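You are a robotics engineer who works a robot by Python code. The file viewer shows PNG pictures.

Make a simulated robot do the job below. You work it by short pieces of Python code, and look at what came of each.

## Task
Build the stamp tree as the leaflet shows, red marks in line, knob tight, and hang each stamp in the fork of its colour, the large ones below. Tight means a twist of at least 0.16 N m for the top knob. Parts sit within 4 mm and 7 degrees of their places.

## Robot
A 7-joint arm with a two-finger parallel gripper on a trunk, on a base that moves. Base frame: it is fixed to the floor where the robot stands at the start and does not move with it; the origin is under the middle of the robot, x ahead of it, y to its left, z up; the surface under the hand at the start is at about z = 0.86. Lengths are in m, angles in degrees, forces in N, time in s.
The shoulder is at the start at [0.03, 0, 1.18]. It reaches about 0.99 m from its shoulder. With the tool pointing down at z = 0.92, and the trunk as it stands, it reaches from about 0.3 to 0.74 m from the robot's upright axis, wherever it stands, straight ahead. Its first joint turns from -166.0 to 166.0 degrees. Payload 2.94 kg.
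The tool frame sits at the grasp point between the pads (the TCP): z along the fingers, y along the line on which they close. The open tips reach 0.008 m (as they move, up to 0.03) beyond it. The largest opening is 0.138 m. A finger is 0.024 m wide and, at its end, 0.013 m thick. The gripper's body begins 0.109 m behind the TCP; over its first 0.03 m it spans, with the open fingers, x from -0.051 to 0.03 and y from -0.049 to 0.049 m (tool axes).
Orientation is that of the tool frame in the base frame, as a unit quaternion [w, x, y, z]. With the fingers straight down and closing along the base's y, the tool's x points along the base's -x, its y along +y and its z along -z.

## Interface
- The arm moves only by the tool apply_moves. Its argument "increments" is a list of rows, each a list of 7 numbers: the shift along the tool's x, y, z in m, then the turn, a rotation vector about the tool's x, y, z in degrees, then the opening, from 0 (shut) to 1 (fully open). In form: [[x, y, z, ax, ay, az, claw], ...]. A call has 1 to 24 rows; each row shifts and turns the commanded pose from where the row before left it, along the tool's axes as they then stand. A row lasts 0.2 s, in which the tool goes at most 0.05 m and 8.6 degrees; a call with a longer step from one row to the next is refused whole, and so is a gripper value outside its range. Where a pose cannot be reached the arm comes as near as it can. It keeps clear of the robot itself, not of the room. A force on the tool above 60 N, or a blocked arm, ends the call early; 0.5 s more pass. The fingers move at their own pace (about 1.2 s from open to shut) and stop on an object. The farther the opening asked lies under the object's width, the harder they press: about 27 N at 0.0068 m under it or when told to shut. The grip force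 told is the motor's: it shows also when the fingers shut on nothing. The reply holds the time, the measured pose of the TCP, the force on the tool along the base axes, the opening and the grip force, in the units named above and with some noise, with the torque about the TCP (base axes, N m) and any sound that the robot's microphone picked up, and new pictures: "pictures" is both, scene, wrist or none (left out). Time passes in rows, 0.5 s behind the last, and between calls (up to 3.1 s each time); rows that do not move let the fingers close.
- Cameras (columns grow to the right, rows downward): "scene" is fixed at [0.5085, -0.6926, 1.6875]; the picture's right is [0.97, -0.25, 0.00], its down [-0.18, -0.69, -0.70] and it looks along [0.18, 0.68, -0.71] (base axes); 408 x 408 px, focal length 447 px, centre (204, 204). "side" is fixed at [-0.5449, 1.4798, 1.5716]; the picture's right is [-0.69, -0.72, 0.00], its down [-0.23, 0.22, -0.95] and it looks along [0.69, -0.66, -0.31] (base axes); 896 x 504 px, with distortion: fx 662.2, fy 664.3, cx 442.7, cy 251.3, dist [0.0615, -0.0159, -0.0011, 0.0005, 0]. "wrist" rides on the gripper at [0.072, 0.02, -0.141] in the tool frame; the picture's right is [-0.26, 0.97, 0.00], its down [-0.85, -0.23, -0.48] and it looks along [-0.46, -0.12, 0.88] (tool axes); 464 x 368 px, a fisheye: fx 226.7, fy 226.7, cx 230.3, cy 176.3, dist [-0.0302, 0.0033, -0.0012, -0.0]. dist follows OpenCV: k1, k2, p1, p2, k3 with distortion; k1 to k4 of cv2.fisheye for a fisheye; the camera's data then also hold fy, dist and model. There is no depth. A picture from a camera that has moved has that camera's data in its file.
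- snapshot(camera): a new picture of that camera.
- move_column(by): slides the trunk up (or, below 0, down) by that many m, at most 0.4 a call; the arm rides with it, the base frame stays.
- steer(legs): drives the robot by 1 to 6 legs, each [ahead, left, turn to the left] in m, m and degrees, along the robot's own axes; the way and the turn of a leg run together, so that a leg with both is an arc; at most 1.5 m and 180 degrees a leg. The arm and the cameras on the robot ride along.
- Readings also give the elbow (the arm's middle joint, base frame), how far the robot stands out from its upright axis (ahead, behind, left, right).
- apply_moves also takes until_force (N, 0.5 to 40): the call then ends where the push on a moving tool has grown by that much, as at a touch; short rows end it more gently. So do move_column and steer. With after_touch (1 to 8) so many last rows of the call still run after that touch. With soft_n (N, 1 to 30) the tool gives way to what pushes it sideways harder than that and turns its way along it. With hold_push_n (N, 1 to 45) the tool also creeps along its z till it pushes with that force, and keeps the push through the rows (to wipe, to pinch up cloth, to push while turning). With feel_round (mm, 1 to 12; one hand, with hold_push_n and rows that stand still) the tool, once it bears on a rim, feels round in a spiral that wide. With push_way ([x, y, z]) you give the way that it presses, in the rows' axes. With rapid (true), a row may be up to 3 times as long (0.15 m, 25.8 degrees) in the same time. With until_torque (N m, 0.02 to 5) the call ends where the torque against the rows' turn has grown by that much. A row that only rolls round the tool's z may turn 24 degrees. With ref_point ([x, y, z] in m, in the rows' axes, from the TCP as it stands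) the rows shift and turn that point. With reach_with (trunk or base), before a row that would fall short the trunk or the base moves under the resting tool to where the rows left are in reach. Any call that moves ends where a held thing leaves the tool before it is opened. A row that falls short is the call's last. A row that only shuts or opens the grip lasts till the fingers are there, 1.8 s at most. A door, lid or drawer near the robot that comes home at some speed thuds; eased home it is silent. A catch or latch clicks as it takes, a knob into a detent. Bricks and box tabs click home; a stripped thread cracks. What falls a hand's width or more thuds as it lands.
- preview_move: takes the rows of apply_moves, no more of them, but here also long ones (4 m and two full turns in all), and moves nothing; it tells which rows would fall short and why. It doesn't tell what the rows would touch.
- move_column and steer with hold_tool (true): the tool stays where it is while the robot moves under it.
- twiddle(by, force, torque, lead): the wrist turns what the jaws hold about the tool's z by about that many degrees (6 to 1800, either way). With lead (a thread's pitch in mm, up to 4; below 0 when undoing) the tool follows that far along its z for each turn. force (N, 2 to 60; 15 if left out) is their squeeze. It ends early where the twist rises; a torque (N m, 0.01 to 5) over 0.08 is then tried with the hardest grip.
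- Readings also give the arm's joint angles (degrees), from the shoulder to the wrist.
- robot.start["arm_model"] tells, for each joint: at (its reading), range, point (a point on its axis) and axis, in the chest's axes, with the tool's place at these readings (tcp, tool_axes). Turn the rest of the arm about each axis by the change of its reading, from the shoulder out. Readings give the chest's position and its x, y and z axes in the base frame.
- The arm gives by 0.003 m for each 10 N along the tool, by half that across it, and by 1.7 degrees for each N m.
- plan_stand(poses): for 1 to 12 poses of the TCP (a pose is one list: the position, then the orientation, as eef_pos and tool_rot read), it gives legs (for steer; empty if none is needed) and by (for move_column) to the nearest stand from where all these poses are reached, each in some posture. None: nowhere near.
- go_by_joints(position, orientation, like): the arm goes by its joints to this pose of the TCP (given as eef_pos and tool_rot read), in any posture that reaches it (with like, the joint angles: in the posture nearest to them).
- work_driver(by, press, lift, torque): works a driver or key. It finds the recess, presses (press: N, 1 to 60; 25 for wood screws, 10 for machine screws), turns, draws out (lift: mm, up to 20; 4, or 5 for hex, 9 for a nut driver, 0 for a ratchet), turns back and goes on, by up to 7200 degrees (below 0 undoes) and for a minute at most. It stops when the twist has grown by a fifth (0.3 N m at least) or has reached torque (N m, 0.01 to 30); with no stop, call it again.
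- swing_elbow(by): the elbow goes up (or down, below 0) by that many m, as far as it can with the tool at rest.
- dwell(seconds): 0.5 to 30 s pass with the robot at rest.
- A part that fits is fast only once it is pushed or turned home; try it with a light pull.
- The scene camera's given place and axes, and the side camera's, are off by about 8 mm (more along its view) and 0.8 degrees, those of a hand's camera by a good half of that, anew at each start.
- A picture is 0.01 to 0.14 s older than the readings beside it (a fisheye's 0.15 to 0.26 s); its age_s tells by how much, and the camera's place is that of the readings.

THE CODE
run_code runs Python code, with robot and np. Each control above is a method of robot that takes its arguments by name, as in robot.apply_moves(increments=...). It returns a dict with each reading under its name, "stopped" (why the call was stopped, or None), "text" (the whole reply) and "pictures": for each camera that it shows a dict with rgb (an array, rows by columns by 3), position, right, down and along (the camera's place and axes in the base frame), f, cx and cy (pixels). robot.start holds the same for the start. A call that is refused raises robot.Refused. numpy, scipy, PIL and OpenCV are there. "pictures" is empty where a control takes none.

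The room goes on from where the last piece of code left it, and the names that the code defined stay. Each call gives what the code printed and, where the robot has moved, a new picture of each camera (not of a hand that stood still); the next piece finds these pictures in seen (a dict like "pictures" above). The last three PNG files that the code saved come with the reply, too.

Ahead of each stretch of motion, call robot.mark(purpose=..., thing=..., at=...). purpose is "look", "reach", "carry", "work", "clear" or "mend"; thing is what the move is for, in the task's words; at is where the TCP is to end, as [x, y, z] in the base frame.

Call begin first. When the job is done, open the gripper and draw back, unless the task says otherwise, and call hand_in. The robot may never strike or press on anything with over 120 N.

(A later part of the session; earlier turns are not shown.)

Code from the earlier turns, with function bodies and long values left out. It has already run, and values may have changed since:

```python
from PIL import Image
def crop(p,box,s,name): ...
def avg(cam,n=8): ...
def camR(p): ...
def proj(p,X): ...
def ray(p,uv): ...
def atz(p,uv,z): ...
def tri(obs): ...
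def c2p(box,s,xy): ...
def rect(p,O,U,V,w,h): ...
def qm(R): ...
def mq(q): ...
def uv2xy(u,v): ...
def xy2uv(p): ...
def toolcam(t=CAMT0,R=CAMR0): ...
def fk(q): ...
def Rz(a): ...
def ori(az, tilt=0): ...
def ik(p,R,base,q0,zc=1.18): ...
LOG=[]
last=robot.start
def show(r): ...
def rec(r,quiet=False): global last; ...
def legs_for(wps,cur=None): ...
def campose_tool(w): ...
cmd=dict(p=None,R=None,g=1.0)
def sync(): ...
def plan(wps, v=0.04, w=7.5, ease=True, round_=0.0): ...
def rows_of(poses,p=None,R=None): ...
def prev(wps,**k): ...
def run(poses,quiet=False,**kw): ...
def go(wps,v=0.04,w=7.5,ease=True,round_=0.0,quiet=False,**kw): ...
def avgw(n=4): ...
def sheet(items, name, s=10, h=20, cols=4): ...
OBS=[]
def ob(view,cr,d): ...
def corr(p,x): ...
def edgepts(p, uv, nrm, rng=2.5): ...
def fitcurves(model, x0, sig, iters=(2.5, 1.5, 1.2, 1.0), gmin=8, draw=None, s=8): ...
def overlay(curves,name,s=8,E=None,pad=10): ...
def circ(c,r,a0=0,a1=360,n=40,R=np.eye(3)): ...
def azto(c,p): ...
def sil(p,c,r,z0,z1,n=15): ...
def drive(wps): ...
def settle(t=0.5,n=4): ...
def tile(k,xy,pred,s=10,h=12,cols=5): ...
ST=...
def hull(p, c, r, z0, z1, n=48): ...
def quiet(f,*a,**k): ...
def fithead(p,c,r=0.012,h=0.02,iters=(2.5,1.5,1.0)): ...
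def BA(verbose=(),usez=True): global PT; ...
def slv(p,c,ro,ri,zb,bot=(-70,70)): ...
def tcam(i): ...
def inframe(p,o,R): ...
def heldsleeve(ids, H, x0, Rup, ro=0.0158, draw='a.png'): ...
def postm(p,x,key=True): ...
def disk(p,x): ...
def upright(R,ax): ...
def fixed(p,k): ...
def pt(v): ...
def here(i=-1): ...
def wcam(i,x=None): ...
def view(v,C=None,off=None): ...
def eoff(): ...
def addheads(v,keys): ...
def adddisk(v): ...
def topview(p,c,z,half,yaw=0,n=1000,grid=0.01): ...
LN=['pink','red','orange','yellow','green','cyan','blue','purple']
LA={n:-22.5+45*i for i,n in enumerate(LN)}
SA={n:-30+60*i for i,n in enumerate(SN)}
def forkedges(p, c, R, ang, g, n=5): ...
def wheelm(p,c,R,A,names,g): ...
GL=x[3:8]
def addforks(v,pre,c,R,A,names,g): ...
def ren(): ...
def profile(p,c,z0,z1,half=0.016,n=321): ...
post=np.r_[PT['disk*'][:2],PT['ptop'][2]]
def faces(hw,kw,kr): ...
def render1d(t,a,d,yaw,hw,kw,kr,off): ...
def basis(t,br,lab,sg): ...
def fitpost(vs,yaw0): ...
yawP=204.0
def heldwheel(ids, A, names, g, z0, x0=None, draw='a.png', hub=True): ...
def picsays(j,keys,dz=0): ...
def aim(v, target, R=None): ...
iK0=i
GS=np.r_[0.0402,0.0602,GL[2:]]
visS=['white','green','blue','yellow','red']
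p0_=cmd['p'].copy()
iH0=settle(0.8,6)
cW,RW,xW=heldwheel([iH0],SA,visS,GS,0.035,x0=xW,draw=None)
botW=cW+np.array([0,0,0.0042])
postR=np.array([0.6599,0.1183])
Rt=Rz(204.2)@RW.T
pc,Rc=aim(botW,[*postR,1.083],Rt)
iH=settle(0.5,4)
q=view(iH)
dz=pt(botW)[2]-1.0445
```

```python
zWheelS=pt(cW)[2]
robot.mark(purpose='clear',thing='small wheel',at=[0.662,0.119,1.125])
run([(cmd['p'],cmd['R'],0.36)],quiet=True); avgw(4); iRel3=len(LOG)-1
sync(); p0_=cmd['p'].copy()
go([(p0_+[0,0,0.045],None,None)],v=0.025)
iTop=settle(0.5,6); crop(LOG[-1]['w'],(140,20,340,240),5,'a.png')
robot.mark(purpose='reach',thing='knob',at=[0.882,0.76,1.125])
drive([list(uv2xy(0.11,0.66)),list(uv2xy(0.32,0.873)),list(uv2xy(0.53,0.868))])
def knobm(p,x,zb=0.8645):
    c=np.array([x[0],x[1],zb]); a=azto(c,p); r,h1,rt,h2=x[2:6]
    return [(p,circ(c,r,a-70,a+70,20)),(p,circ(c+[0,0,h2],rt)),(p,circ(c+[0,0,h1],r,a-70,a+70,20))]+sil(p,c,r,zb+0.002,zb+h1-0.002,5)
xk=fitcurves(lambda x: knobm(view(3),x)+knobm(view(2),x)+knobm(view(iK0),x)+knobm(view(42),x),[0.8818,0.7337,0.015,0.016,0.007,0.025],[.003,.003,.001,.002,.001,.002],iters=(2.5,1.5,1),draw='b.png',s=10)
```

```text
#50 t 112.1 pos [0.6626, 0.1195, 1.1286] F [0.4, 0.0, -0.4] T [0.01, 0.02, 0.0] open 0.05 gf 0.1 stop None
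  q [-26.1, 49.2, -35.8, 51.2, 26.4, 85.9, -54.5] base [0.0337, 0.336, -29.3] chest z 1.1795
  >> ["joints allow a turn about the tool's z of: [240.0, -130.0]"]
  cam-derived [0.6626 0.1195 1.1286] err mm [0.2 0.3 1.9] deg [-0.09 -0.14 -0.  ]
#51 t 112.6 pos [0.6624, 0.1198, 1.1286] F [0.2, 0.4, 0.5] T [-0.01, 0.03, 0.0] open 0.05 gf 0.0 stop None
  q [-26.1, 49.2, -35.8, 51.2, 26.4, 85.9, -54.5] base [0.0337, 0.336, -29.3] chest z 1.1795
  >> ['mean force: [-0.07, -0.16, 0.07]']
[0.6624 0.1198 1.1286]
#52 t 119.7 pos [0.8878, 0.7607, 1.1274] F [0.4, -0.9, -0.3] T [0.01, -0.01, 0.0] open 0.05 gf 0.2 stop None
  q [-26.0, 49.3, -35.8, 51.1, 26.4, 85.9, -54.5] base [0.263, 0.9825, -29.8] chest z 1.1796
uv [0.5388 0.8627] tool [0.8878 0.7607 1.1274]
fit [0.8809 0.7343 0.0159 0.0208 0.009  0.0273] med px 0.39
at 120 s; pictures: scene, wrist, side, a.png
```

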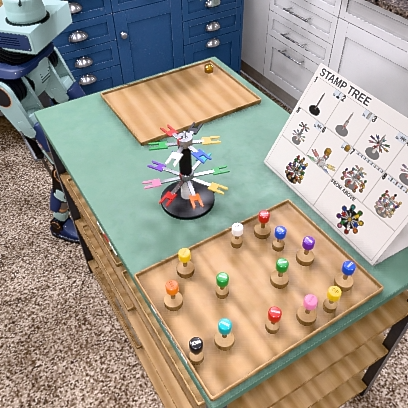

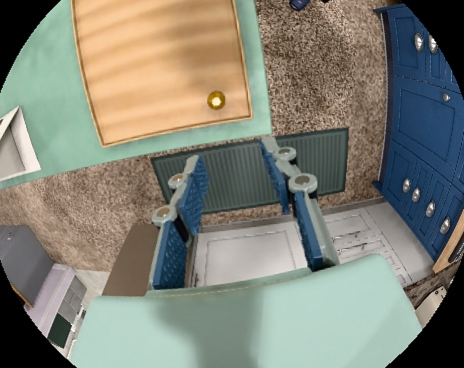

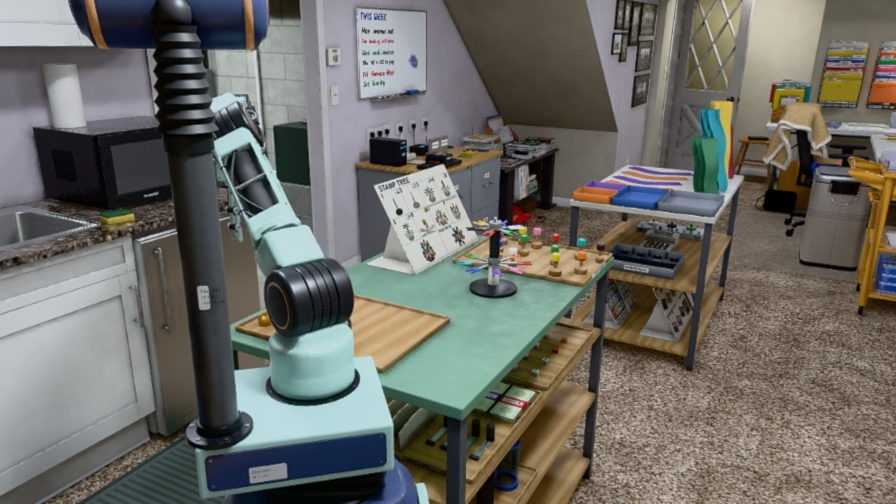

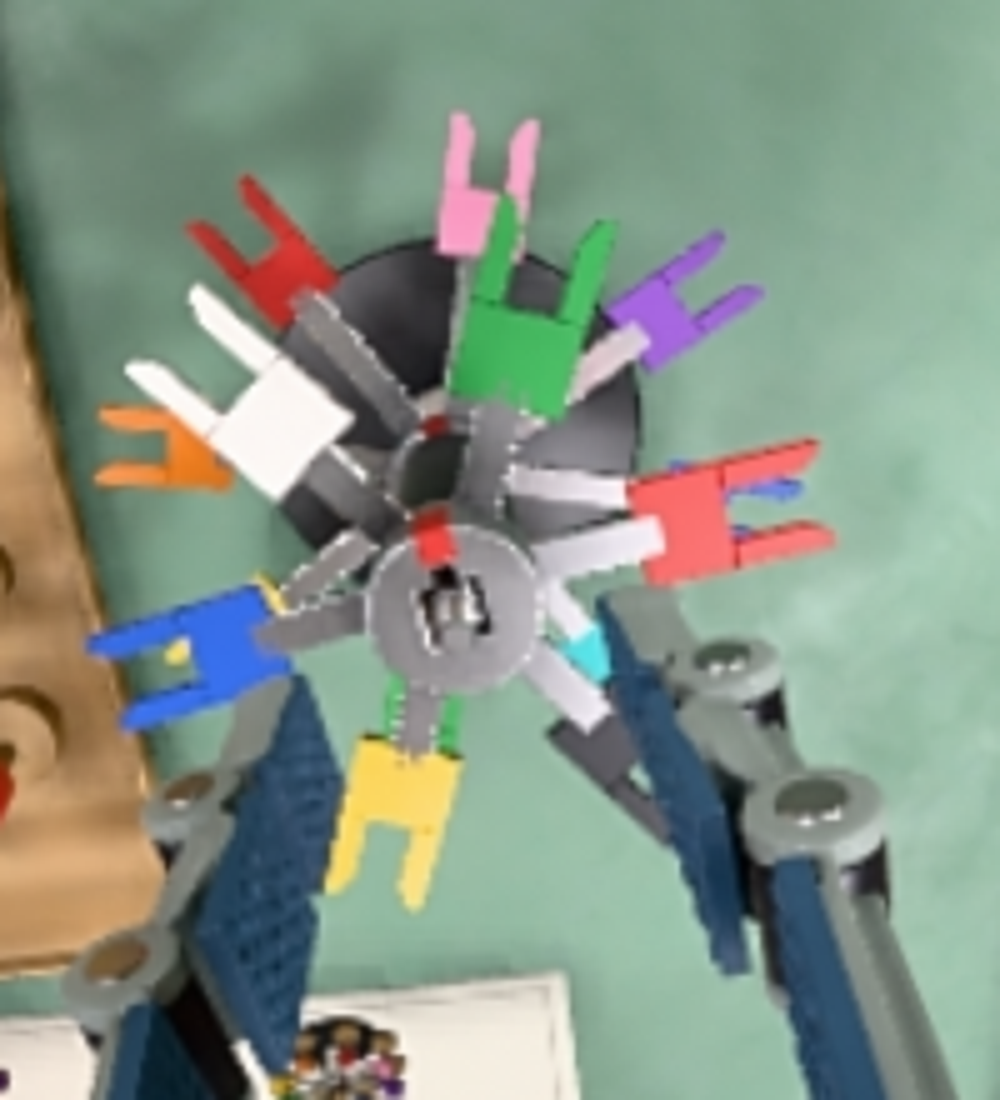

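```python
Rk=ori(24); robot.mark(purpose='reach',thing='knob',at=[0.881,0.734,0.90])
go([([0.881,0.7343,0.96],Rk,0.36),([0.881,0.7343,0.928],Rk,0.36)],v=0.035,round_=0.02)
iK=settle(0.5,6); q=view(iK)
xk=fitcurves(lambda x: knobm(view(3),x),[0.8809,0.7343,0.0155,0.017,0.007,0.026],[.003,.003,.001,.002,.001,.002],iters=(2.5,1.5,1))
overlay(knobm(view(3),xk)+knobm(q,xk)+knobm(view(42),xk),'b.png',s=10)
```

```text
#53 t 121.5 pos [0.8811, 0.7361, 0.9275] F [0.9, -0.4, -0.3] T [0.02, 0.0, -0.02] open 0.05 gf 0.1 stop None
  q [-24.4, 59.7, -31.1, 65.2, 30.3, 62.7, -61.4] base [0.2634, 0.9826, -29.8] chest z 1.1791
  >> ["joints allow a turn about the tool's z of: [250.0, -150.0]"]
  cam-derived [0.8811 0.7361 0.9275] err mm [ 0.1  1.8 -0.5] deg [ 0.   0.  -0.1]
#54 t 122.0 pos [0.8811, 0.7362, 0.9279] F [0.1, 0.0, -0.1] T [0.01, 0.0, 0.01] open 0.05 gf 0.1 stop None
  q [-24.4, 59.7, -31.2, 65.2, 30.3, 62.7, -61.4] base [0.2634, 0.9826, -29.8] chest z 1.1791
  >> ['mean force: [0.17, 0.13, 0.0]']
[0.8811 0.7362 0.9279]
fit [0.8807 0.7346 0.0158 0.0205 0.0084 0.0266] med px 0.14
at 122 s; pictures: scene, wrist, side, b.png
```

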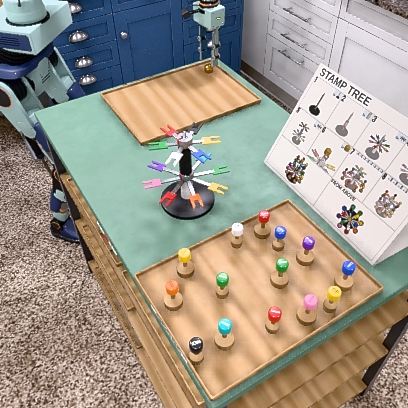

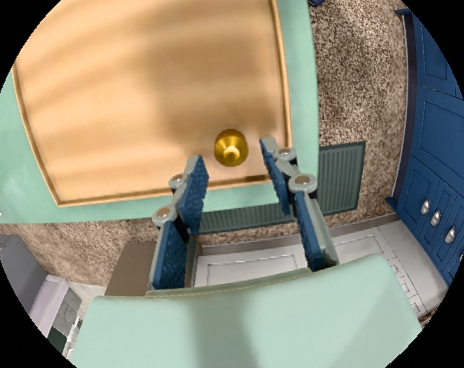

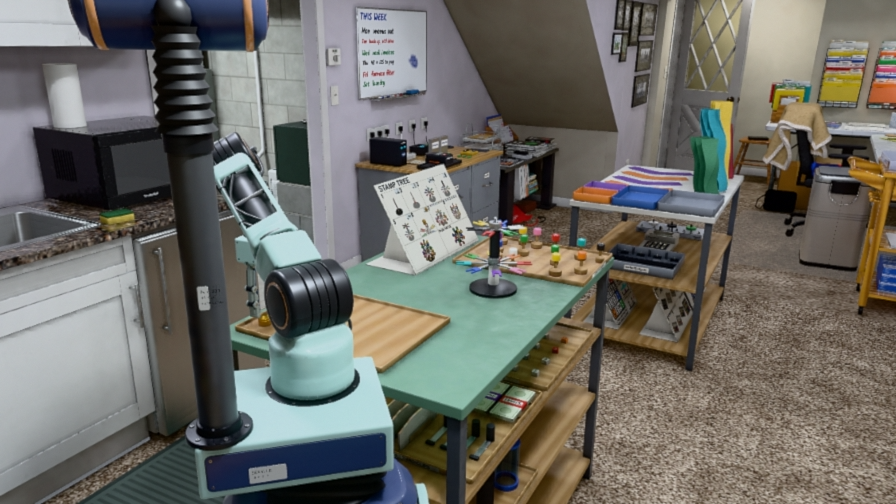

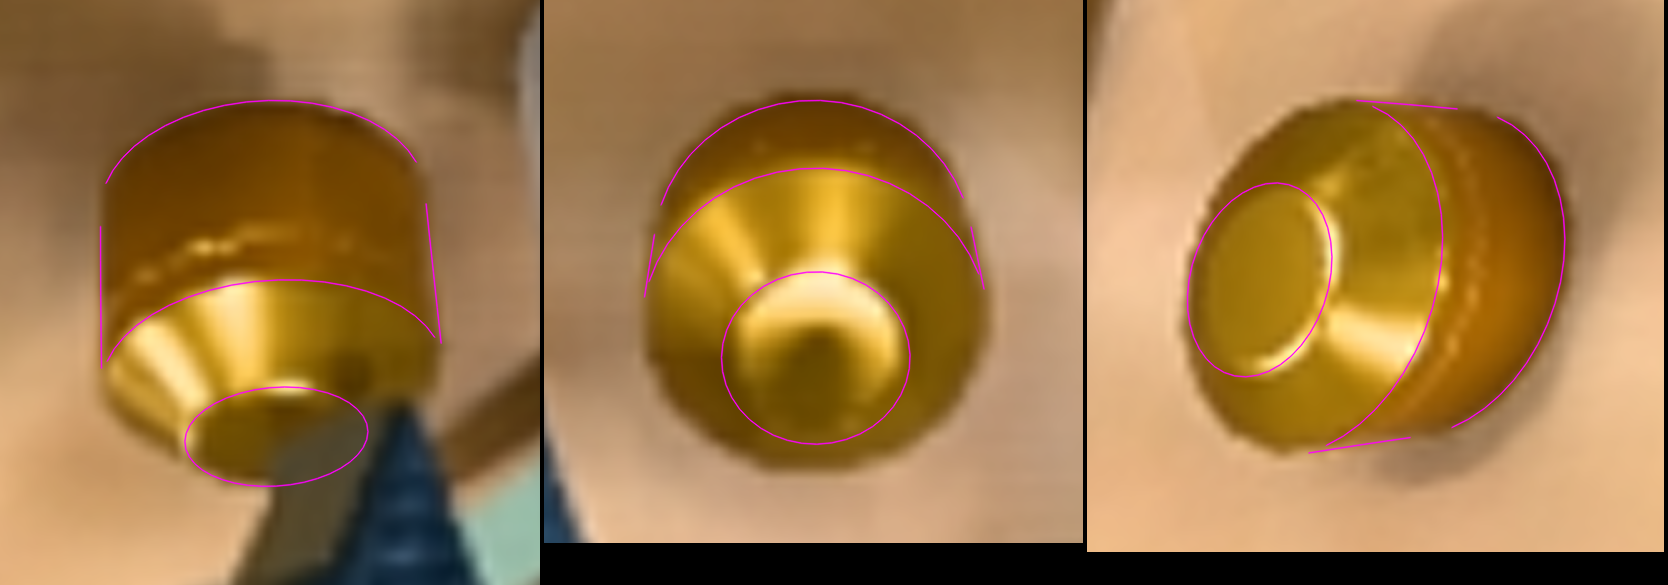

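```python
def knob2(p,c,r=0.016,R=np.eye(3),top=True):
    o=np.array(c); q_=inframe(p,o,R); a=azto(np.zeros(3),q_)
    cs=[circ([0,0,0],r,a-62,a+62,20),circ([0,0,0.020],r,a-60,a+60,20),circ([0,0,0.020],r,a+125,a+235,20)]
    if top: cs.append(circ([0,0,0.028],0.008,a-80,a+80,14))
    return [(p,X@R.T+o) for X in cs]
xk=fitcurves(lambda x: knob2(q,[x[0],x[1],0.8645],x[2])+[(q,circ([x[0],x[1],0.8845],x[2]))],[0.8805,0.7346,0.016],[.003,.003,.001],iters=(2,1.2,1),draw='a.png',s=12)
pc,Rc=aim(np.zeros(3),[xk[0],xk[1],0.8995],ori(24))
go([(pc+[0,0,0.014],Rc,None),(pc,Rc,None)],v=0.012,ease=False)
p,R=here(); e=np.array([xk[0],xk[1],0.8995])-p; print(e)
c0=cmd['p']+e*0.7 if np.linalg.norm(e)>0.0008 else cmd['p']
run([(c0,cmd['R'],0.30),(c0,cmd['R'],0.12)]); avgw(4); iG=len(LOG)-1
F_=np.diag([1.,-1,-1])
xkt=fitcurves(lambda x: knob2(tcam(iG),x[:3],x[3],F_),[0,0,0.035,xk[2]],[.003,.002,.0005,.0003],iters=(2,1.2,1),draw='b.png',s=12)
```

```text
fit [0.8798 0.7346 0.0155] med px 0.23
#55 t 122.9 pos [0.8778, 0.7347, 0.8984] F [-0.4, 0.0, -0.3] T [0.04, 0.01, 0.0] open 0.05 gf 0.1 stop None
  q [-23.6, 62.0, -29.9, 65.5, 30.7, 60.0, -61.9] base [0.2634, 0.9826, -29.8] chest z 1.1791
  >> ["joints allow a turn about the tool's z of: [250.0, -150.0]"]
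  cam-derived [0.8778 0.7347 0.8984] err mm [-1.9  2.  -1.2] deg [ 0.   0.  -0.2]
[ 0.002  -0.0001  0.0011]
#56 t 123.6 pos [0.8808, 0.7336, 0.9006] F [0.1, -0.1, 0.6] T [0.01, -0.02, 0.04] open 0.0314 gf 27.0 stop None
  q [-23.5, 62.2, -29.9, 64.9, 30.6, 60.4, -61.8] base [0.2634, 0.9827, -29.8] chest z 1.1791
  >> ["joints allow a turn about the tool's z of: [250.0, -150.0]"]
  cam-derived [0.8808 0.7336 0.9006] err mm [-0.3  0.9  0.2] deg [ 0.   0.  -0.2]
fit [0.0008 0.0009 0.0349 0.0156] med px 0.26
at 124 s; pictures: scene, wrist, side, a.png, b.png
```

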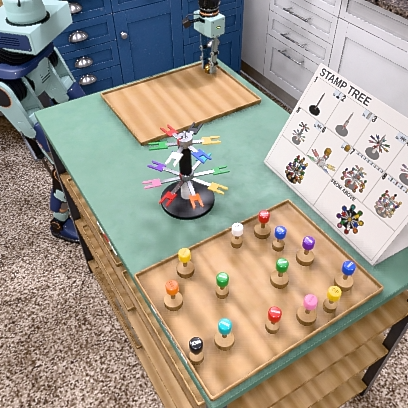

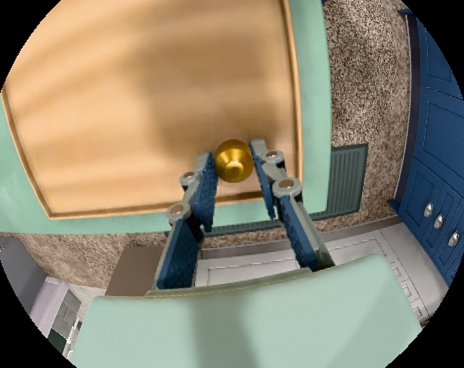

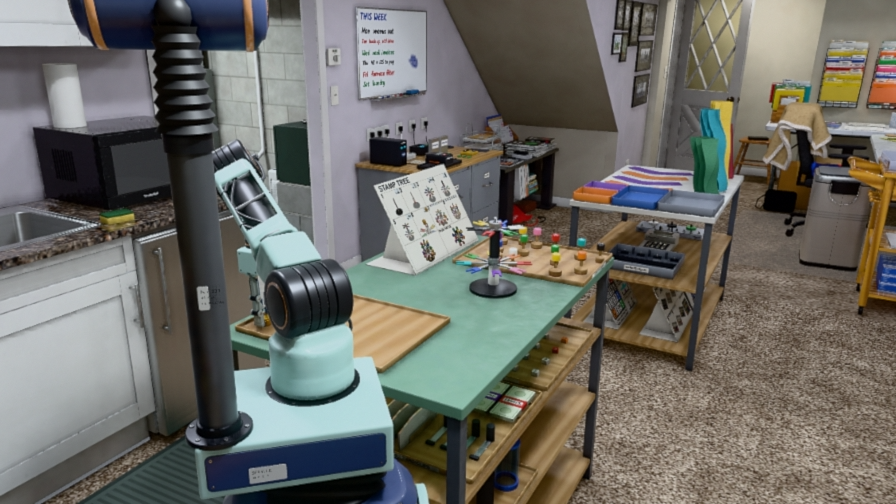

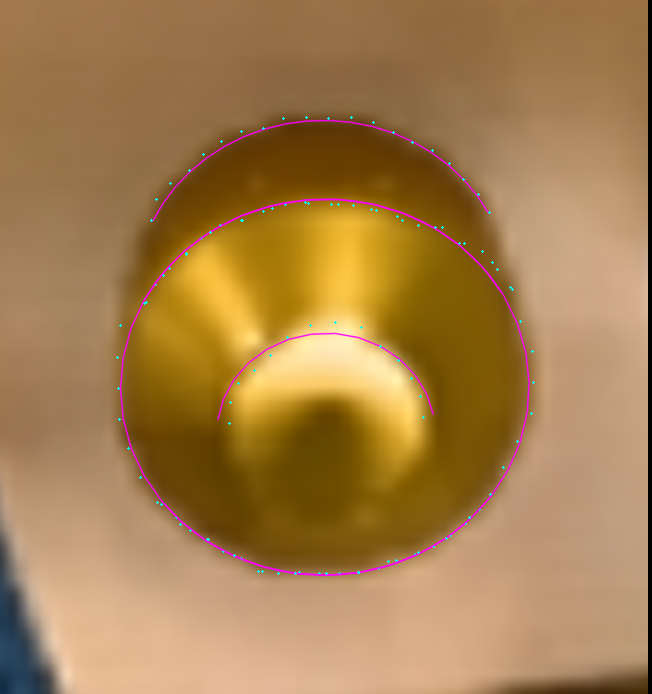

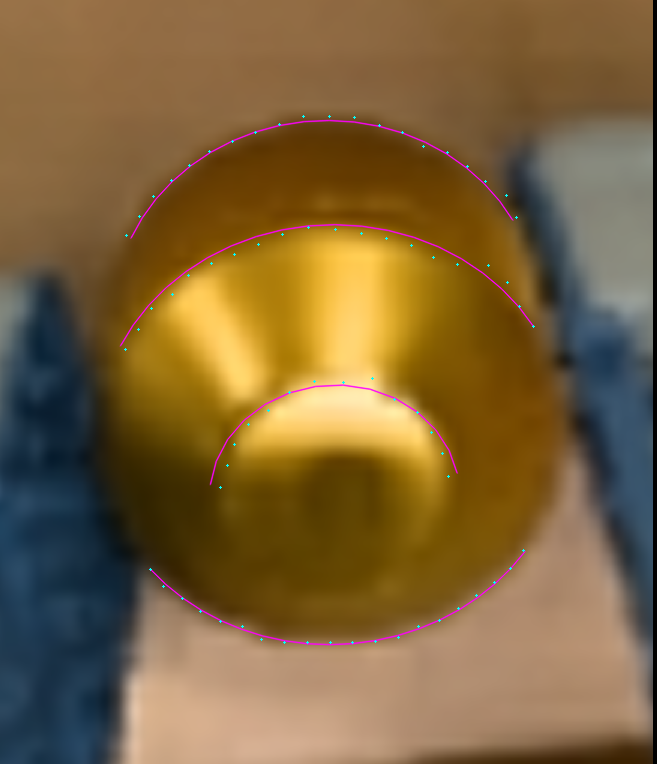

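```python
KN=np.array([0.0008,0.0008,0.0358])
HP={k:PT['h'+k].copy() for k in ST}
yawW=204.2; ctr=np.array([0.6608,0.1178])
def dirv(a): return np.array([np.cos(np.radians(a)),np.sin(np.radians(a)),0])
def wristdist(head,R,b,zc):
    w=head-R[:,2]*(0.020+0.272); sh=np.r_[b[:2]+0.03*dirv(b[2])[:2],zc]; return np.linalg.norm(w-sh)
for v in (-0.12,-0.16,-0.20):
  for zc in (1.18,1.23):
    b=np.r_[uv2xy(0.132,v),17]; o=[]
    for n in LN:
        a=yawW+LA[n]; h=np.r_[ctr,0.962]+dirv(a)*0.122
        o.append('%s %.3f'%(n,wristdist(h,ori(a+180,12),b,zc)))
    for n,t in (('Lblue',12),('Lpurple',12),('Syellow',12),('Lgreen',-12)):
        d=HP[n][:2]-b[:2]; o.append('|%s %.3f'%(n,wristdist(HP[n]+[0,0,0.03],ori(np.degrees(np.arctan2(d[1],d[0])),t),b,zc)))
    print(v,zc,' '.join(o))
for k,p in HP.items(): print(k,p)
```

```text
Traceback (most recent call last):
  File "code57", line 3, in <module>
    HP={k:PT['h'+k].copy() for k in ST}
          ~~^^^^^^^
KeyError: 'hLpurple'
at 124 s; pictures: none, as the robot has not moved
```

```python
HP={}
for k in ST:
    if 'h'+k in PT: HP[k]=PT['h'+k].copy()
    else: HP[k]=atz(view('S'),[o[2] for o in OBS if o[0]=='h'+k and o[1]=='S'][0],0.9238 if k[0]=='L' else 0.9176)
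yawW=204.2; ctr=np.array([0.6608,0.1178])
def dirv(a): return np.array([np.cos(np.radians(a)),np.sin(np.radians(a)),0])
def wristdist(head,R,b,zc):
    w=head-R[:,2]*(0.020+0.272); sh=np.r_[b[:2]+0.03*dirv(b[2])[:2],zc]; return np.linalg.norm(w-sh)
for v in (-0.12,-0.16,-0.20):
  for zc in (1.18,1.23):
    b=np.r_[uv2xy(0.132,v),17]; o=[]
    for n in LN:
        a=yawW+LA[n]; h=np.r_[ctr,0.962]+dirv(a)*0.122
        o.append('%s %.3f'%(n,wristdist(h,ori(a+180,12),b,zc)))
    for n,t in (('Lblue',12),('Lpurple',12),('Syellow',12),('Lgreen',-12)):
        d=HP[n][:2]-b[:2]; o.append('|%s %.3f'%(n,wristdist(HP[n]+[0,0,0.03],ori(np.degrees(np.arctan2(d[1],d[0])),t),b,zc)))
    print(v,zc,' '.join(o))
for k,p in HP.items(): print(k,p)
```

```text
-0.12 1.18 pink 0.346 red 0.356 orange 0.481 yellow 0.610 green 0.684 cyan 0.679 blue 0.597 purple 0.464 |Lblue 0.697 |Lpurple 0.631 |Syellow 0.656 |Lgreen 0.682
-0.12 1.23 pink 0.340 red 0.350 orange 0.477 yellow 0.607 green 0.681 cyan 0.676 blue 0.593 purple 0.459 |Lblue 0.694 |Lpurple 0.628 |Syellow 0.653 |Lgreen 0.679
-0.16 1.18 pink 0.359 red 0.352 orange 0.471 yellow 0.604 green 0.685 cyan 0.688 blue 0.613 purple 0.482 |Lblue 0.678 |Lpurple 0.616 |Syellow 0.634 |Lgreen 0.664
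-0.16 1.23 pink 0.353 red 0.346 orange 0.467 yellow 0.600 green 0.682 cyan 0.685 blue 0.609 purple 0.478 |Lblue 0.675 |Lpurple 0.613 |Syellow 0.632 |Lgreen 0.661
-0.2 1.18 pink 0.375 red 0.353 orange 0.465 yellow 0.600 green 0.688 cyan 0.699 blue 0.630 purple 0.503 |Lblue 0.661 |Lpurple 0.603 |Syellow 0.615 |Lgreen 0.649
-0.2 1.23 pink 0.369 red 0.347 orange 0.460 yellow 0.596 green 0.685 cyan 0.696 blue 0.627 purple 0.499 |Lblue 0.659 |Lpurple 0.601 |Syellow 0.612 |Lgreen 0.646
Lred [ 0.8074 -0.0428  0.9236]
Lblue [ 0.9279 -0.2259  0.9237]
Lpurple [ 0.8746 -0.1431  0.9238]
Lgreen [ 0.7972 -0.1842  0.9234]
Lyellow [ 0.6055 -0.1056  0.9238]
Lorange [ 0.5634 -0.179   0.9237]
Lcyan [ 0.642  -0.2898  0.9238]
Lpink [ 0.8181 -0.2816  0.9239]
Swhite [ 0.7386 -0.0598  0.9176]
Sblue [ 0.8292 -0.0935  0.9174]
Sgreen [ 0.6681 -0.183   0.9174]
Syellow [ 0.8741 -0.2722  0.9177]
Sred [ 0.7427 -0.2862  0.9174]
Sblack [ 0.5814 -0.3091  0.9175]
at 124 s; pictures: none, as the robot has not moved
```

```python
sync(); p0_=cmd['p'].copy(); b=np.array(last['robot x, y, heading'])
pl=np.r_[b[:2],1.15]+dirv(-21)*0.50
robot.mark(purpose='carry',thing='knob',at=[0.625,0.105,1.15])
go([(p0_+[0,0,0.045],ori(28),None),(pl,ori(92),None)],v=0.04,w=8,round_=0.02)
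drive([list(uv2xy(0.32,0.875)),list(uv2xy(0.11,0.66)),list(uv2xy(0.130,-0.15))+[17]])
iH0=settle(0.8,6)
crop(LOG[-1]['w'],(100,0,400,260),4,'a.png')
```

```text
#57 t 126.2 pos [0.7322, 0.8012, 1.1513] F [-0.3, 0.5, -1.7] T [0.0, 0.05, -0.02] open 0.0314 gf 26.5 stop None
  q [-29.5, 17.6, -25.1, 94.6, 7.7, 69.7, -119.2] base [0.2634, 0.9826, -29.8] chest z 1.1794
  >> ["joints allow a turn about the tool's z of: [330.0, -60.0]"]
  cam-derived [0.7322 0.8012 1.1513] err mm [ 2.  -2.3  1.3] deg [-0.25  0.24  0.11]
#58 t 137.5 pos [0.6213, 0.127, 1.149] F [-0.4, -0.7, -1.9] T [-0.03, -0.02, -0.01] open 0.0314 gf 26.8 stop None
  q [-29.5, 17.7, -25.1, 94.5, 7.7, 69.7, -119.0] base [0.1648, -0.0917, 16.8] chest z 1.1808
  >> ['cut short: leg 3']
uv [ 0.1308 -0.1359] tool [0.6213 0.127  1.149 ]
#59 t 138.3 pos [0.6212, 0.127, 1.1491] F [-0.1, -0.4, -1.7] T [0.01, 0.01, 0.02] open 0.0314 gf 26.6 stop None
  q [-29.5, 17.8, -25.1, 94.5, 7.8, 69.7, -119.0] base [0.1648, -0.0918, 16.8] chest z 1.1808
  >> ['mean force: [0.04, -0.23, -1.44]']
[0.6212 0.127  1.1491]
at 138 s; pictures: scene, wrist, side, a.png
```

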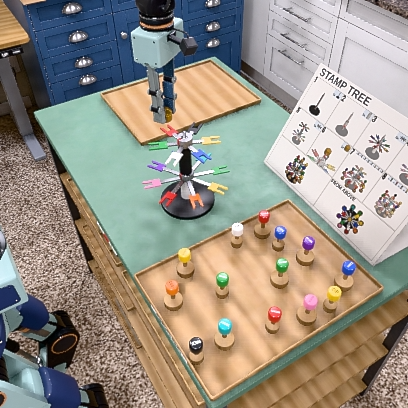

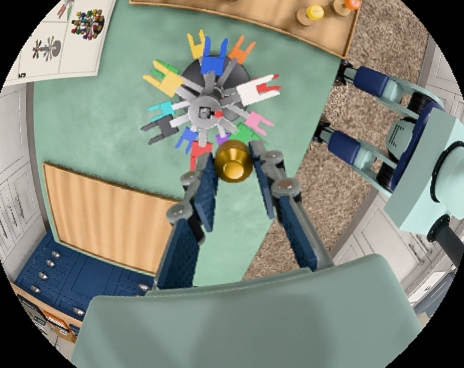

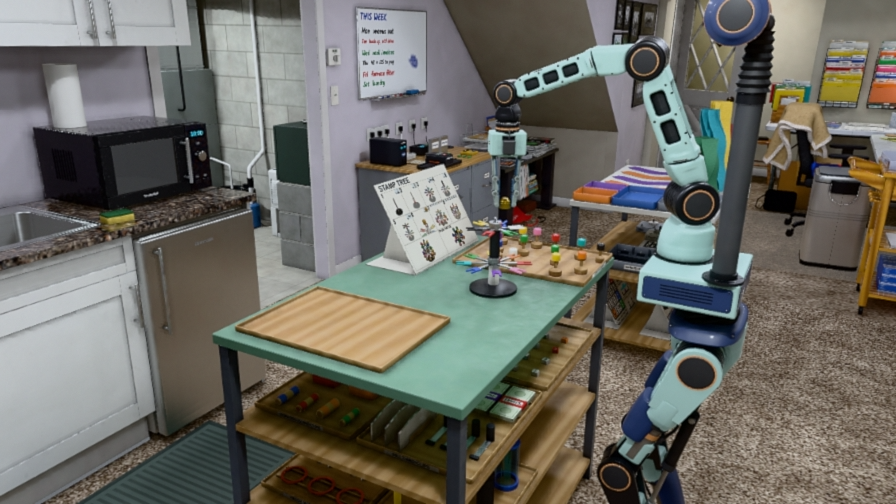

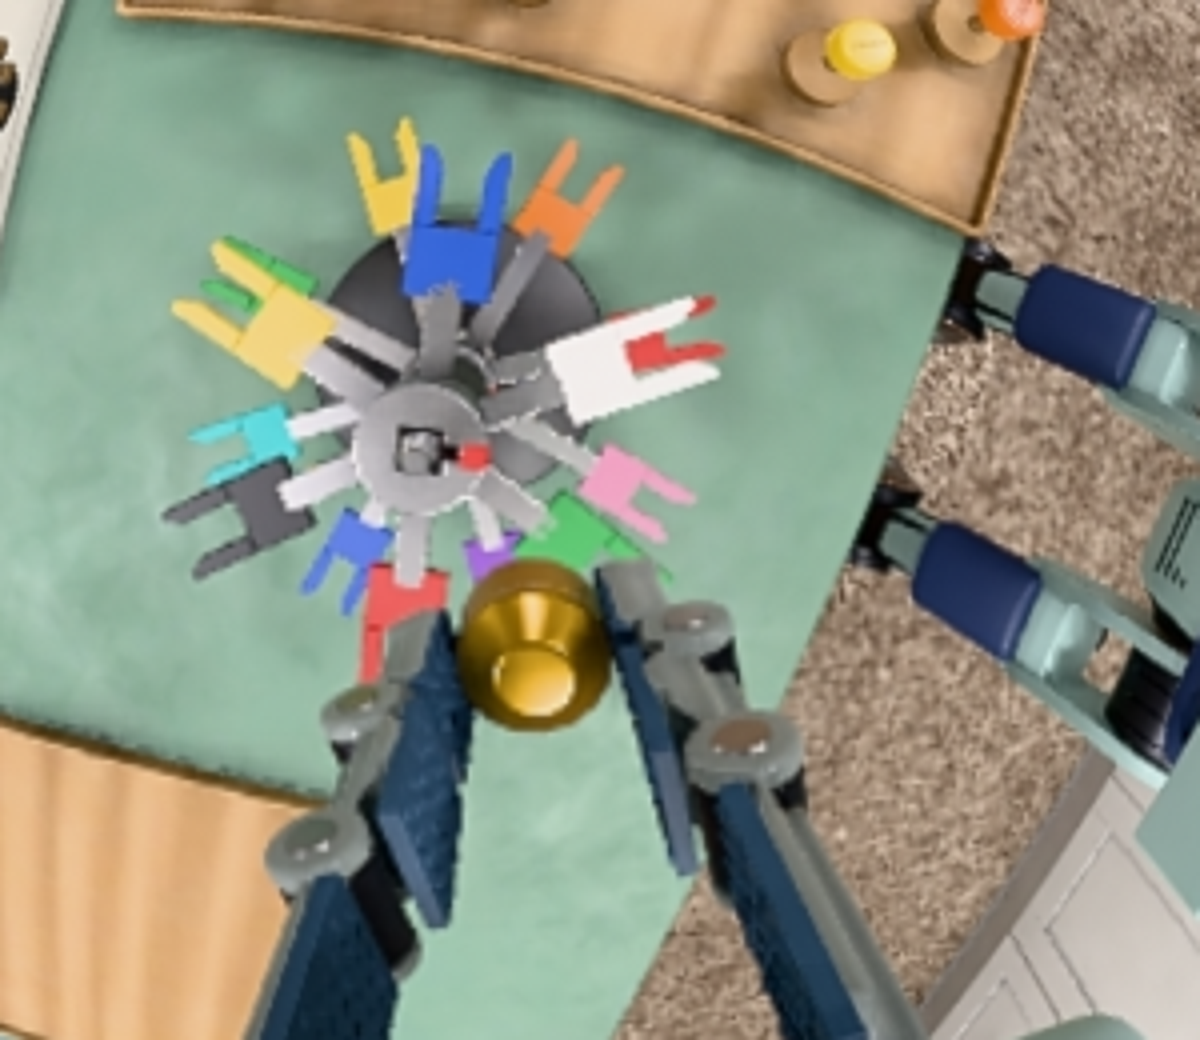

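```python
print(LOG[58]['r']['text'])
q=view(iH0)
def fitS(q,names,x0,draw=None,z=None,it=(2.5,1.5,1)):
    return fitcurves(lambda x: wheelm(q,np.array([x[0],x[1],x[3]]),Rz(x[2]),SA,names,GS)+[(q,circ([x[0],x[1],x[3]+0.016],0.0182,204+40,204+320))],x0,[.003,.003,2,.002],iters=it,draw=draw,s=6)
xs=fitS(q,['blue','yellow','black','white'],[*ctr,204.2,1.0475],'a.png')
xl=fitcurves(lambda x: wheelm(q,np.array([x[0],x[1],x[3]]),Rz(x[2]),LA,['pink','orange','yellow','cyan','blue'],GL),[*ctr,204.2,0.9436],[.003,.003,2,.002],iters=(2.5,1.5,1))
q2=view(iTop); xs2=fitS(q2,['green','white','red','yellow','blue'],[*ctr,204.2,1.0475])
xl2=fitcurves(lambda x: wheelm(q2,np.array([x[0],x[1],x[3]]),Rz(x[2]),LA,['pink','orange','red','purple'],GL),[*ctr,204.2,0.9436],[.003,.003,2,.002],iters=(2.5,1.5,1))
xkt=fitcurves(lambda x: knob2(tcam(iH0),x[:3],x[3],F_),[*KN,0.0156],[.003,.002,.0005,.0003],iters=(2,1.2,1))
Image.fromarray(topview(q,xs[:2],1.0775,0.02,0,800,0.002)).save('b.png')
```

```text
t: 137.5
eef_pos: [0.6213, 0.127, 1.149]
tool_rot: [0.003, 0.935, -0.354, 0.0]
ft_force: [-0.4, -0.7, -1.9]
ft_torque: [-0.03, -0.02, -0.01]
opening: 0.0314
grasp_force: 26.8
joint angles: [-29.5, 17.7, -25.1, 94.5, 7.7, 69.7, -119.0]
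elbow: [0.301, 0.0107, 1.5093]
trunk travel left (down, up): [-0.4, 0.054]
robot x, y, heading: [0.1648, -0.0917, 16.8]
stands out: [0.554, 0.283, 0.283, 0.283]
chest position: [0.1676, -0.0885, 1.1808]
chest axes: [[0.9572, 0.2893, -0.0004], [-0.2893, 0.9572, 0.0], [0.0004, 0.0001, 1.0]]
cut short: leg 3
fit [  0.6606   0.1182 204.2549   1.0468] med px 0.2
fit [  0.6605   0.1184 204.2593   0.9415] med px 0.2
fit [  0.6601   0.1181 204.4224   1.0477] med px 0.21
fit [  0.66     0.1183 204.499    0.942 ] med px 0.19
fit [0.0004 0.0002 0.0357 0.0156] med px 0.29
at 138 s; pictures: a.png, b.png
```

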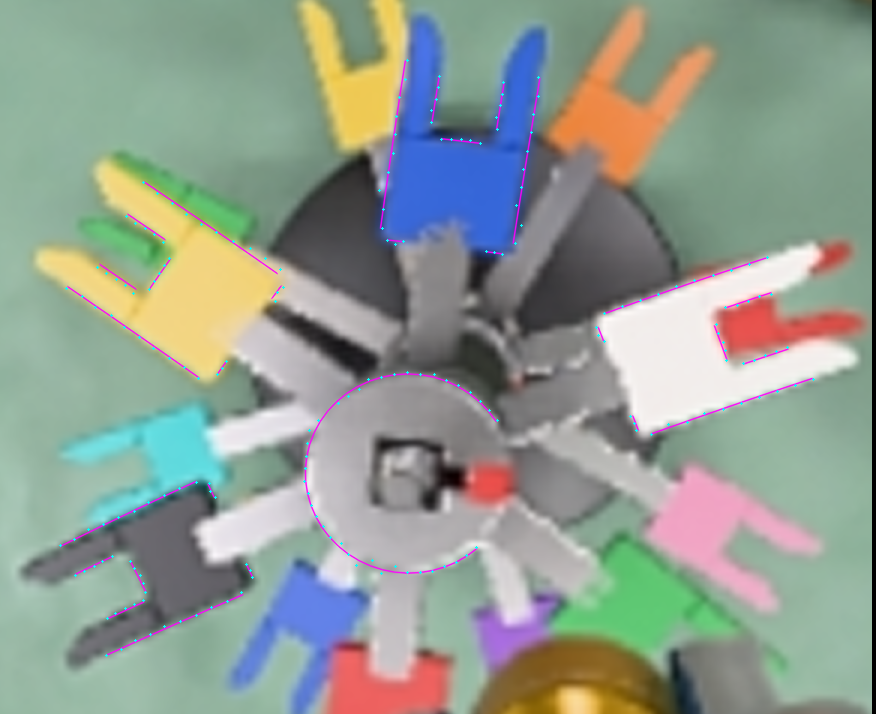

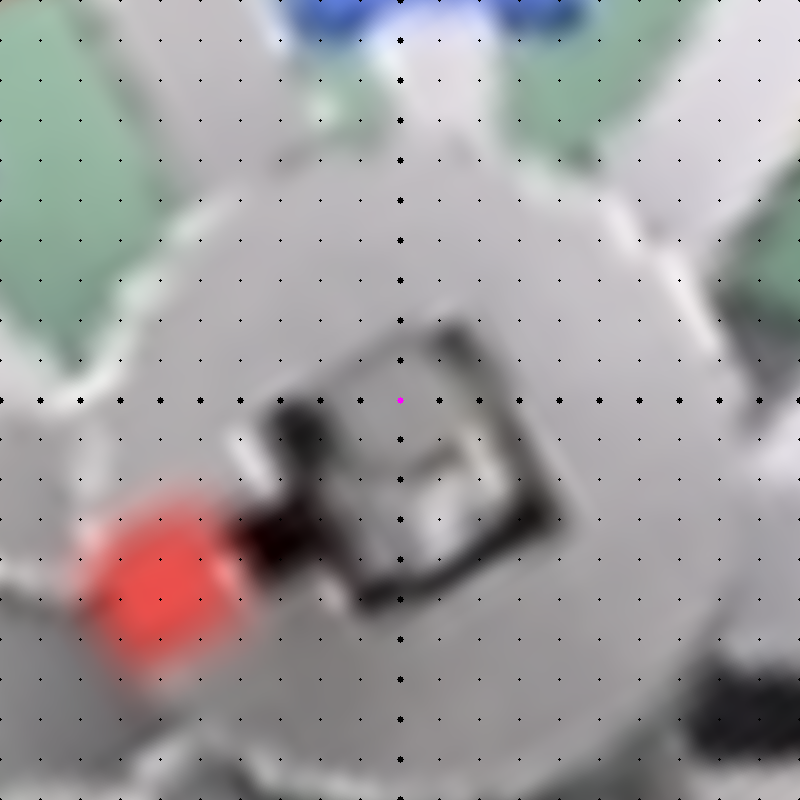

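```python
KN=np.array([0.0005,0.0004,0.0358]); stud=np.array([0.6606,0.1182])
pc,Rc=aim(KN,[*stud,1.083],ori(150))
robot.mark(purpose='carry',thing='knob',at=list(pc))
go([(pc+[-0.001,0,0.012],Rc,None),(pc,Rc,None)],v=0.015,round_=0.008)
iH=settle(0.5,6); q=view(iH)
def fitS2(q,names,x0,draw=None,it=(2.5,1.5,1),sz=0.002):
    return fitcurves(lambda x: wheelm(q,np.array([x[0],x[1],x[3]]),Rz(x[2]),SA,names,GS),x0,[.003,.003,2,sz],iters=it,draw=draw,s=6)
xs=fitS2(q,['blue','yellow','white','red'],[*stud,204.25,1.047],'a.png')
print(pt(KN))
```

```text
#60 t 139.8 pos [0.6601, 0.1191, 1.1193] F [0.1, 0.3, -1.0] T [0.0, 0.01, 0.01] open 0.0314 gf 26.8 stop None
  q [-23.4, 23.8, -22.5, 91.0, 9.8, 67.0, -134.5] base [0.1648, -0.0918, 16.8] chest z 1.1808
  >> ["joints allow a turn about the tool's z of: [340.0, -40.0]"]
  cam-derived [0.6601 0.1191 1.1193] err mm [-0.4  0.3  0.6] deg [ 0.22 -0.06  0.09]
#61 t 140.3 pos [0.6601, 0.1191, 1.1196] F [-0.3, -0.1, -1.4] T [0.02, 0.0, 0.01] open 0.0314 gf 26.5 stop None
  q [-23.4, 23.8, -22.5, 90.9, 9.8, 67.0, -134.4] base [0.1648, -0.0918, 16.8] chest z 1.1808
  >> ['mean force: [0.1, 0.0, -1.12]']
[0.6601 0.1191 1.1196]
fit [  0.6607   0.1181 204.3148   1.0491] med px 0.22
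[0.6604 0.1186 1.0838]
at 140 s; pictures: scene, wrist, side, a.png
```

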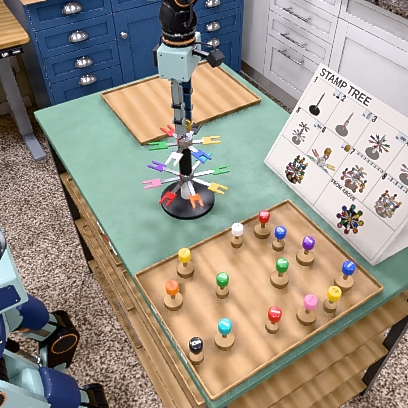

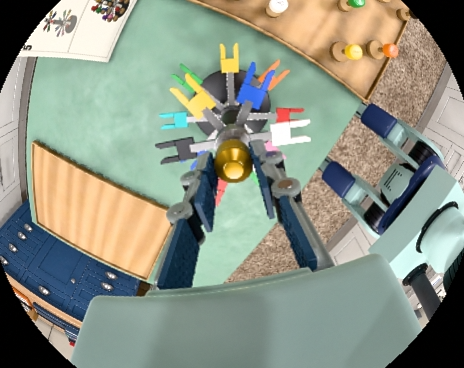

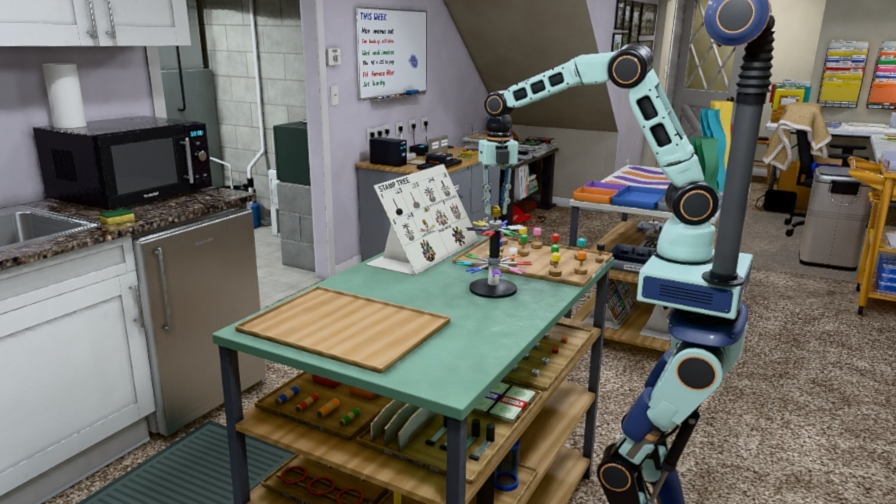

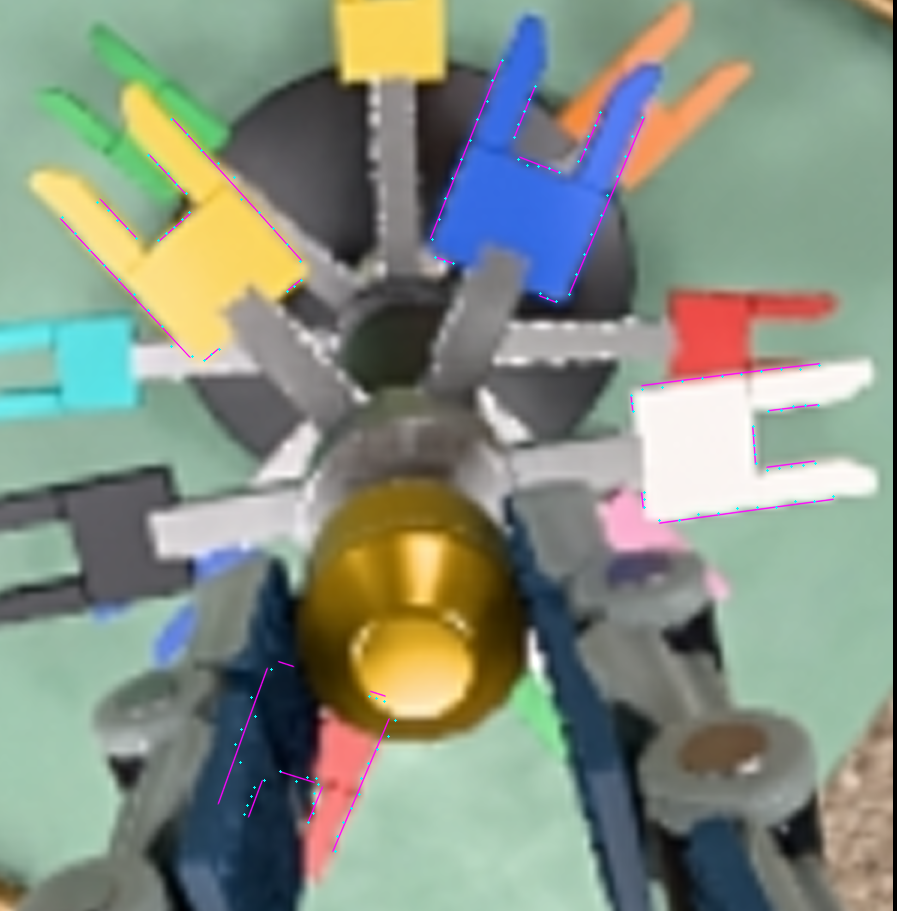

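```python
robot.mark(purpose='carry',thing='knob',at=[0.6603,0.1187,1.108])
go([(cmd['p']+[0.0001,-0.0003,-0.002],None,None),(cmd['p']+[0.0001,-0.0003,-0.022],None,None)],v=0.002,ease=False,until_force=3)
print(pt(KN))
S8=avg('scene',6); crop(S8,(150,95,225,165),12,'a.png'); D8=avg('side',6); crop(D8,(465,185,530,250),12,'b.png')
```

```text
#62 t 142.7 pos [0.6601, 0.1178, 1.105] F [0.1, 0.7, 0.5] T [-0.06, 0.05, -0.01] open 0.0314 gf 26.6 stop stopped in row 10: the force on the tool changed by as much as was asked; the commanded pose now lies on the row's line, as far along as the tool got
  q [-23.0, 24.6, -22.1, 92.1, 10.0, 65.1, -134.7] base [0.1649, -0.0918, 16.8] chest z 1.1808
  >> ["joints allow a turn about the tool's z of: [340.0, -40.0]", "stopped in row 10: the force on the tool changed by as much as was asked; the commanded pose now lies on the row's line, as far along as the tool got"]
  cam-derived [0.6601 0.1178 1.105 ] err mm [-0.5 -0.7  8.3] deg [ 0.11 -0.03  0.09]
[0.6604 0.1173 1.0692]
at 143 s; pictures: scene, wrist, side, a.png, b.png
```

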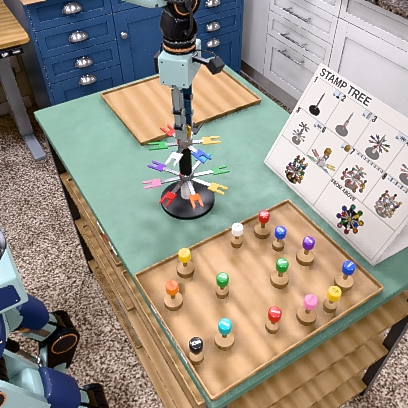

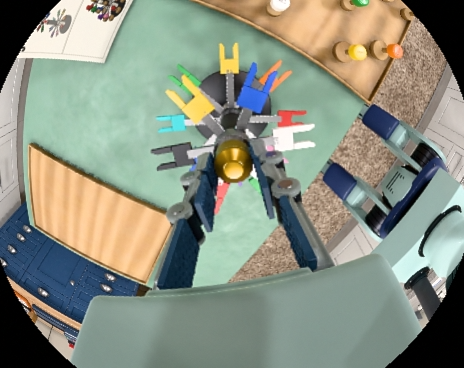

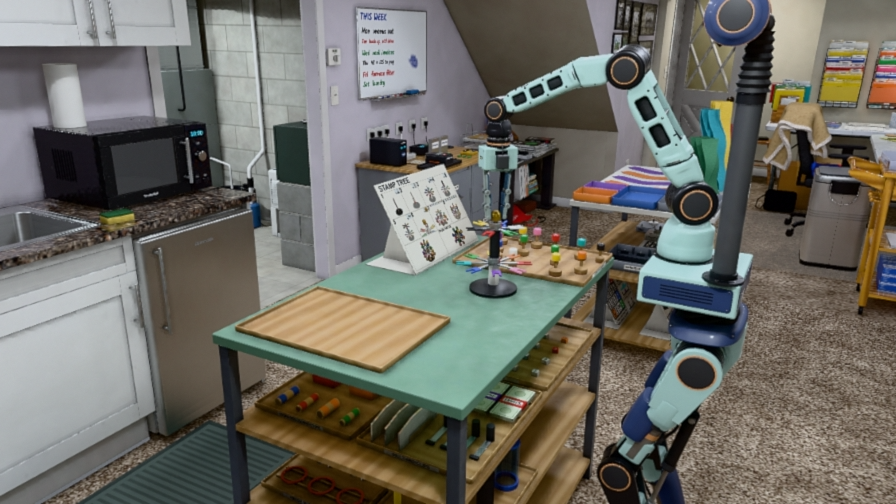

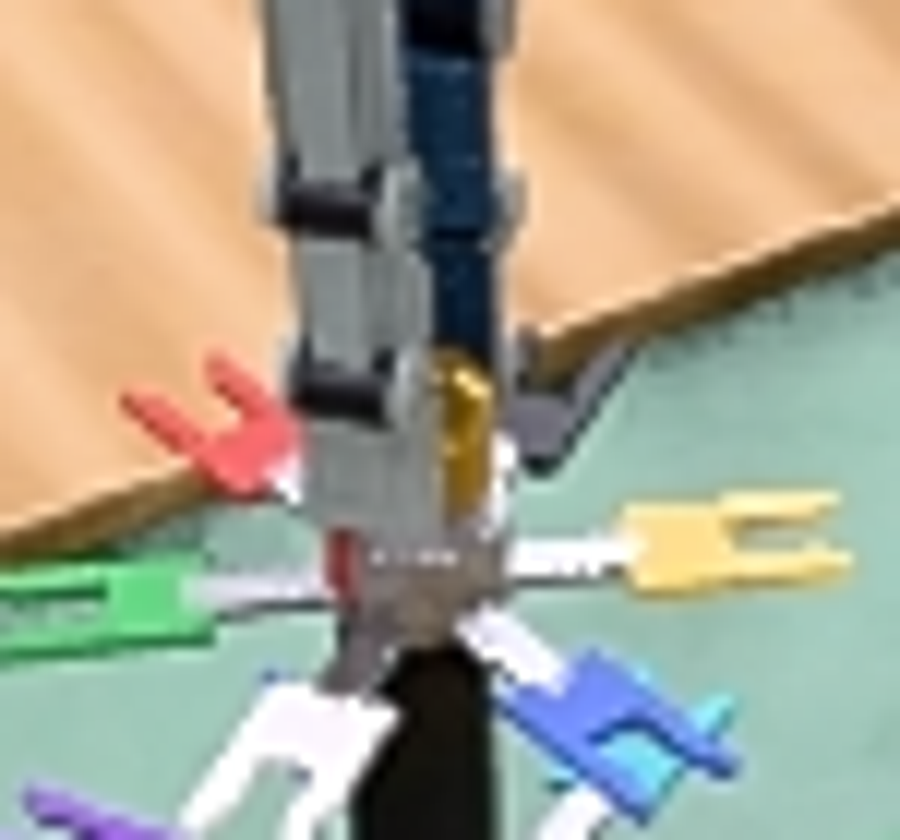

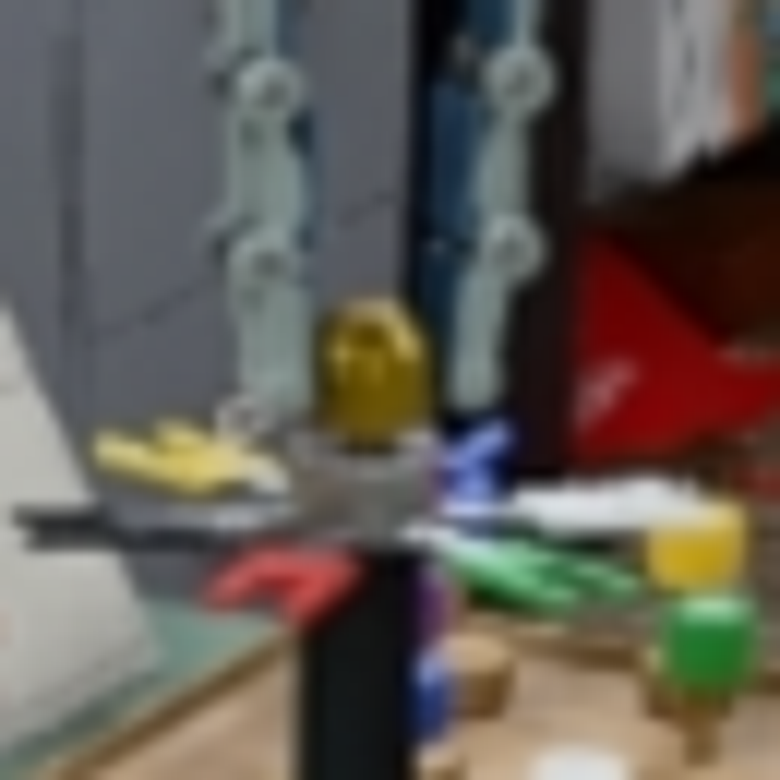

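```python
robot.mark(purpose='work',thing='knob',at=[0.6603,0.118,1.099])
z0=here()[0][2]
r=rec(robot.apply_moves(increments=[[0,0,0,0,0,20,0.12]]*16,hold_push_n=3,until_torque=0.15)); sync()
print('sank mm',(z0-here()[0][2])*1e3, pt(KN))
```

```text
#63 t 146.4 pos [0.6607, 0.1178, 1.1032] F [-0.7, -3.8, 1.3] T [-0.02, 0.02, 0.01] open 0.0314 gf 27.0 stop None
  q [-54.8, 48.1, -78.3, 92.2, 47.8, 79.8, 158.0] base [0.1649, -0.0918, 16.8] chest z 1.1809
  >> ["joints allow a turn about the tool's z of: [20.0, -360.0]"]
sank mm 1.8000000000000238 [0.6613 0.1175 1.0674]
at 146 s; pictures: scene, wrist, side
```

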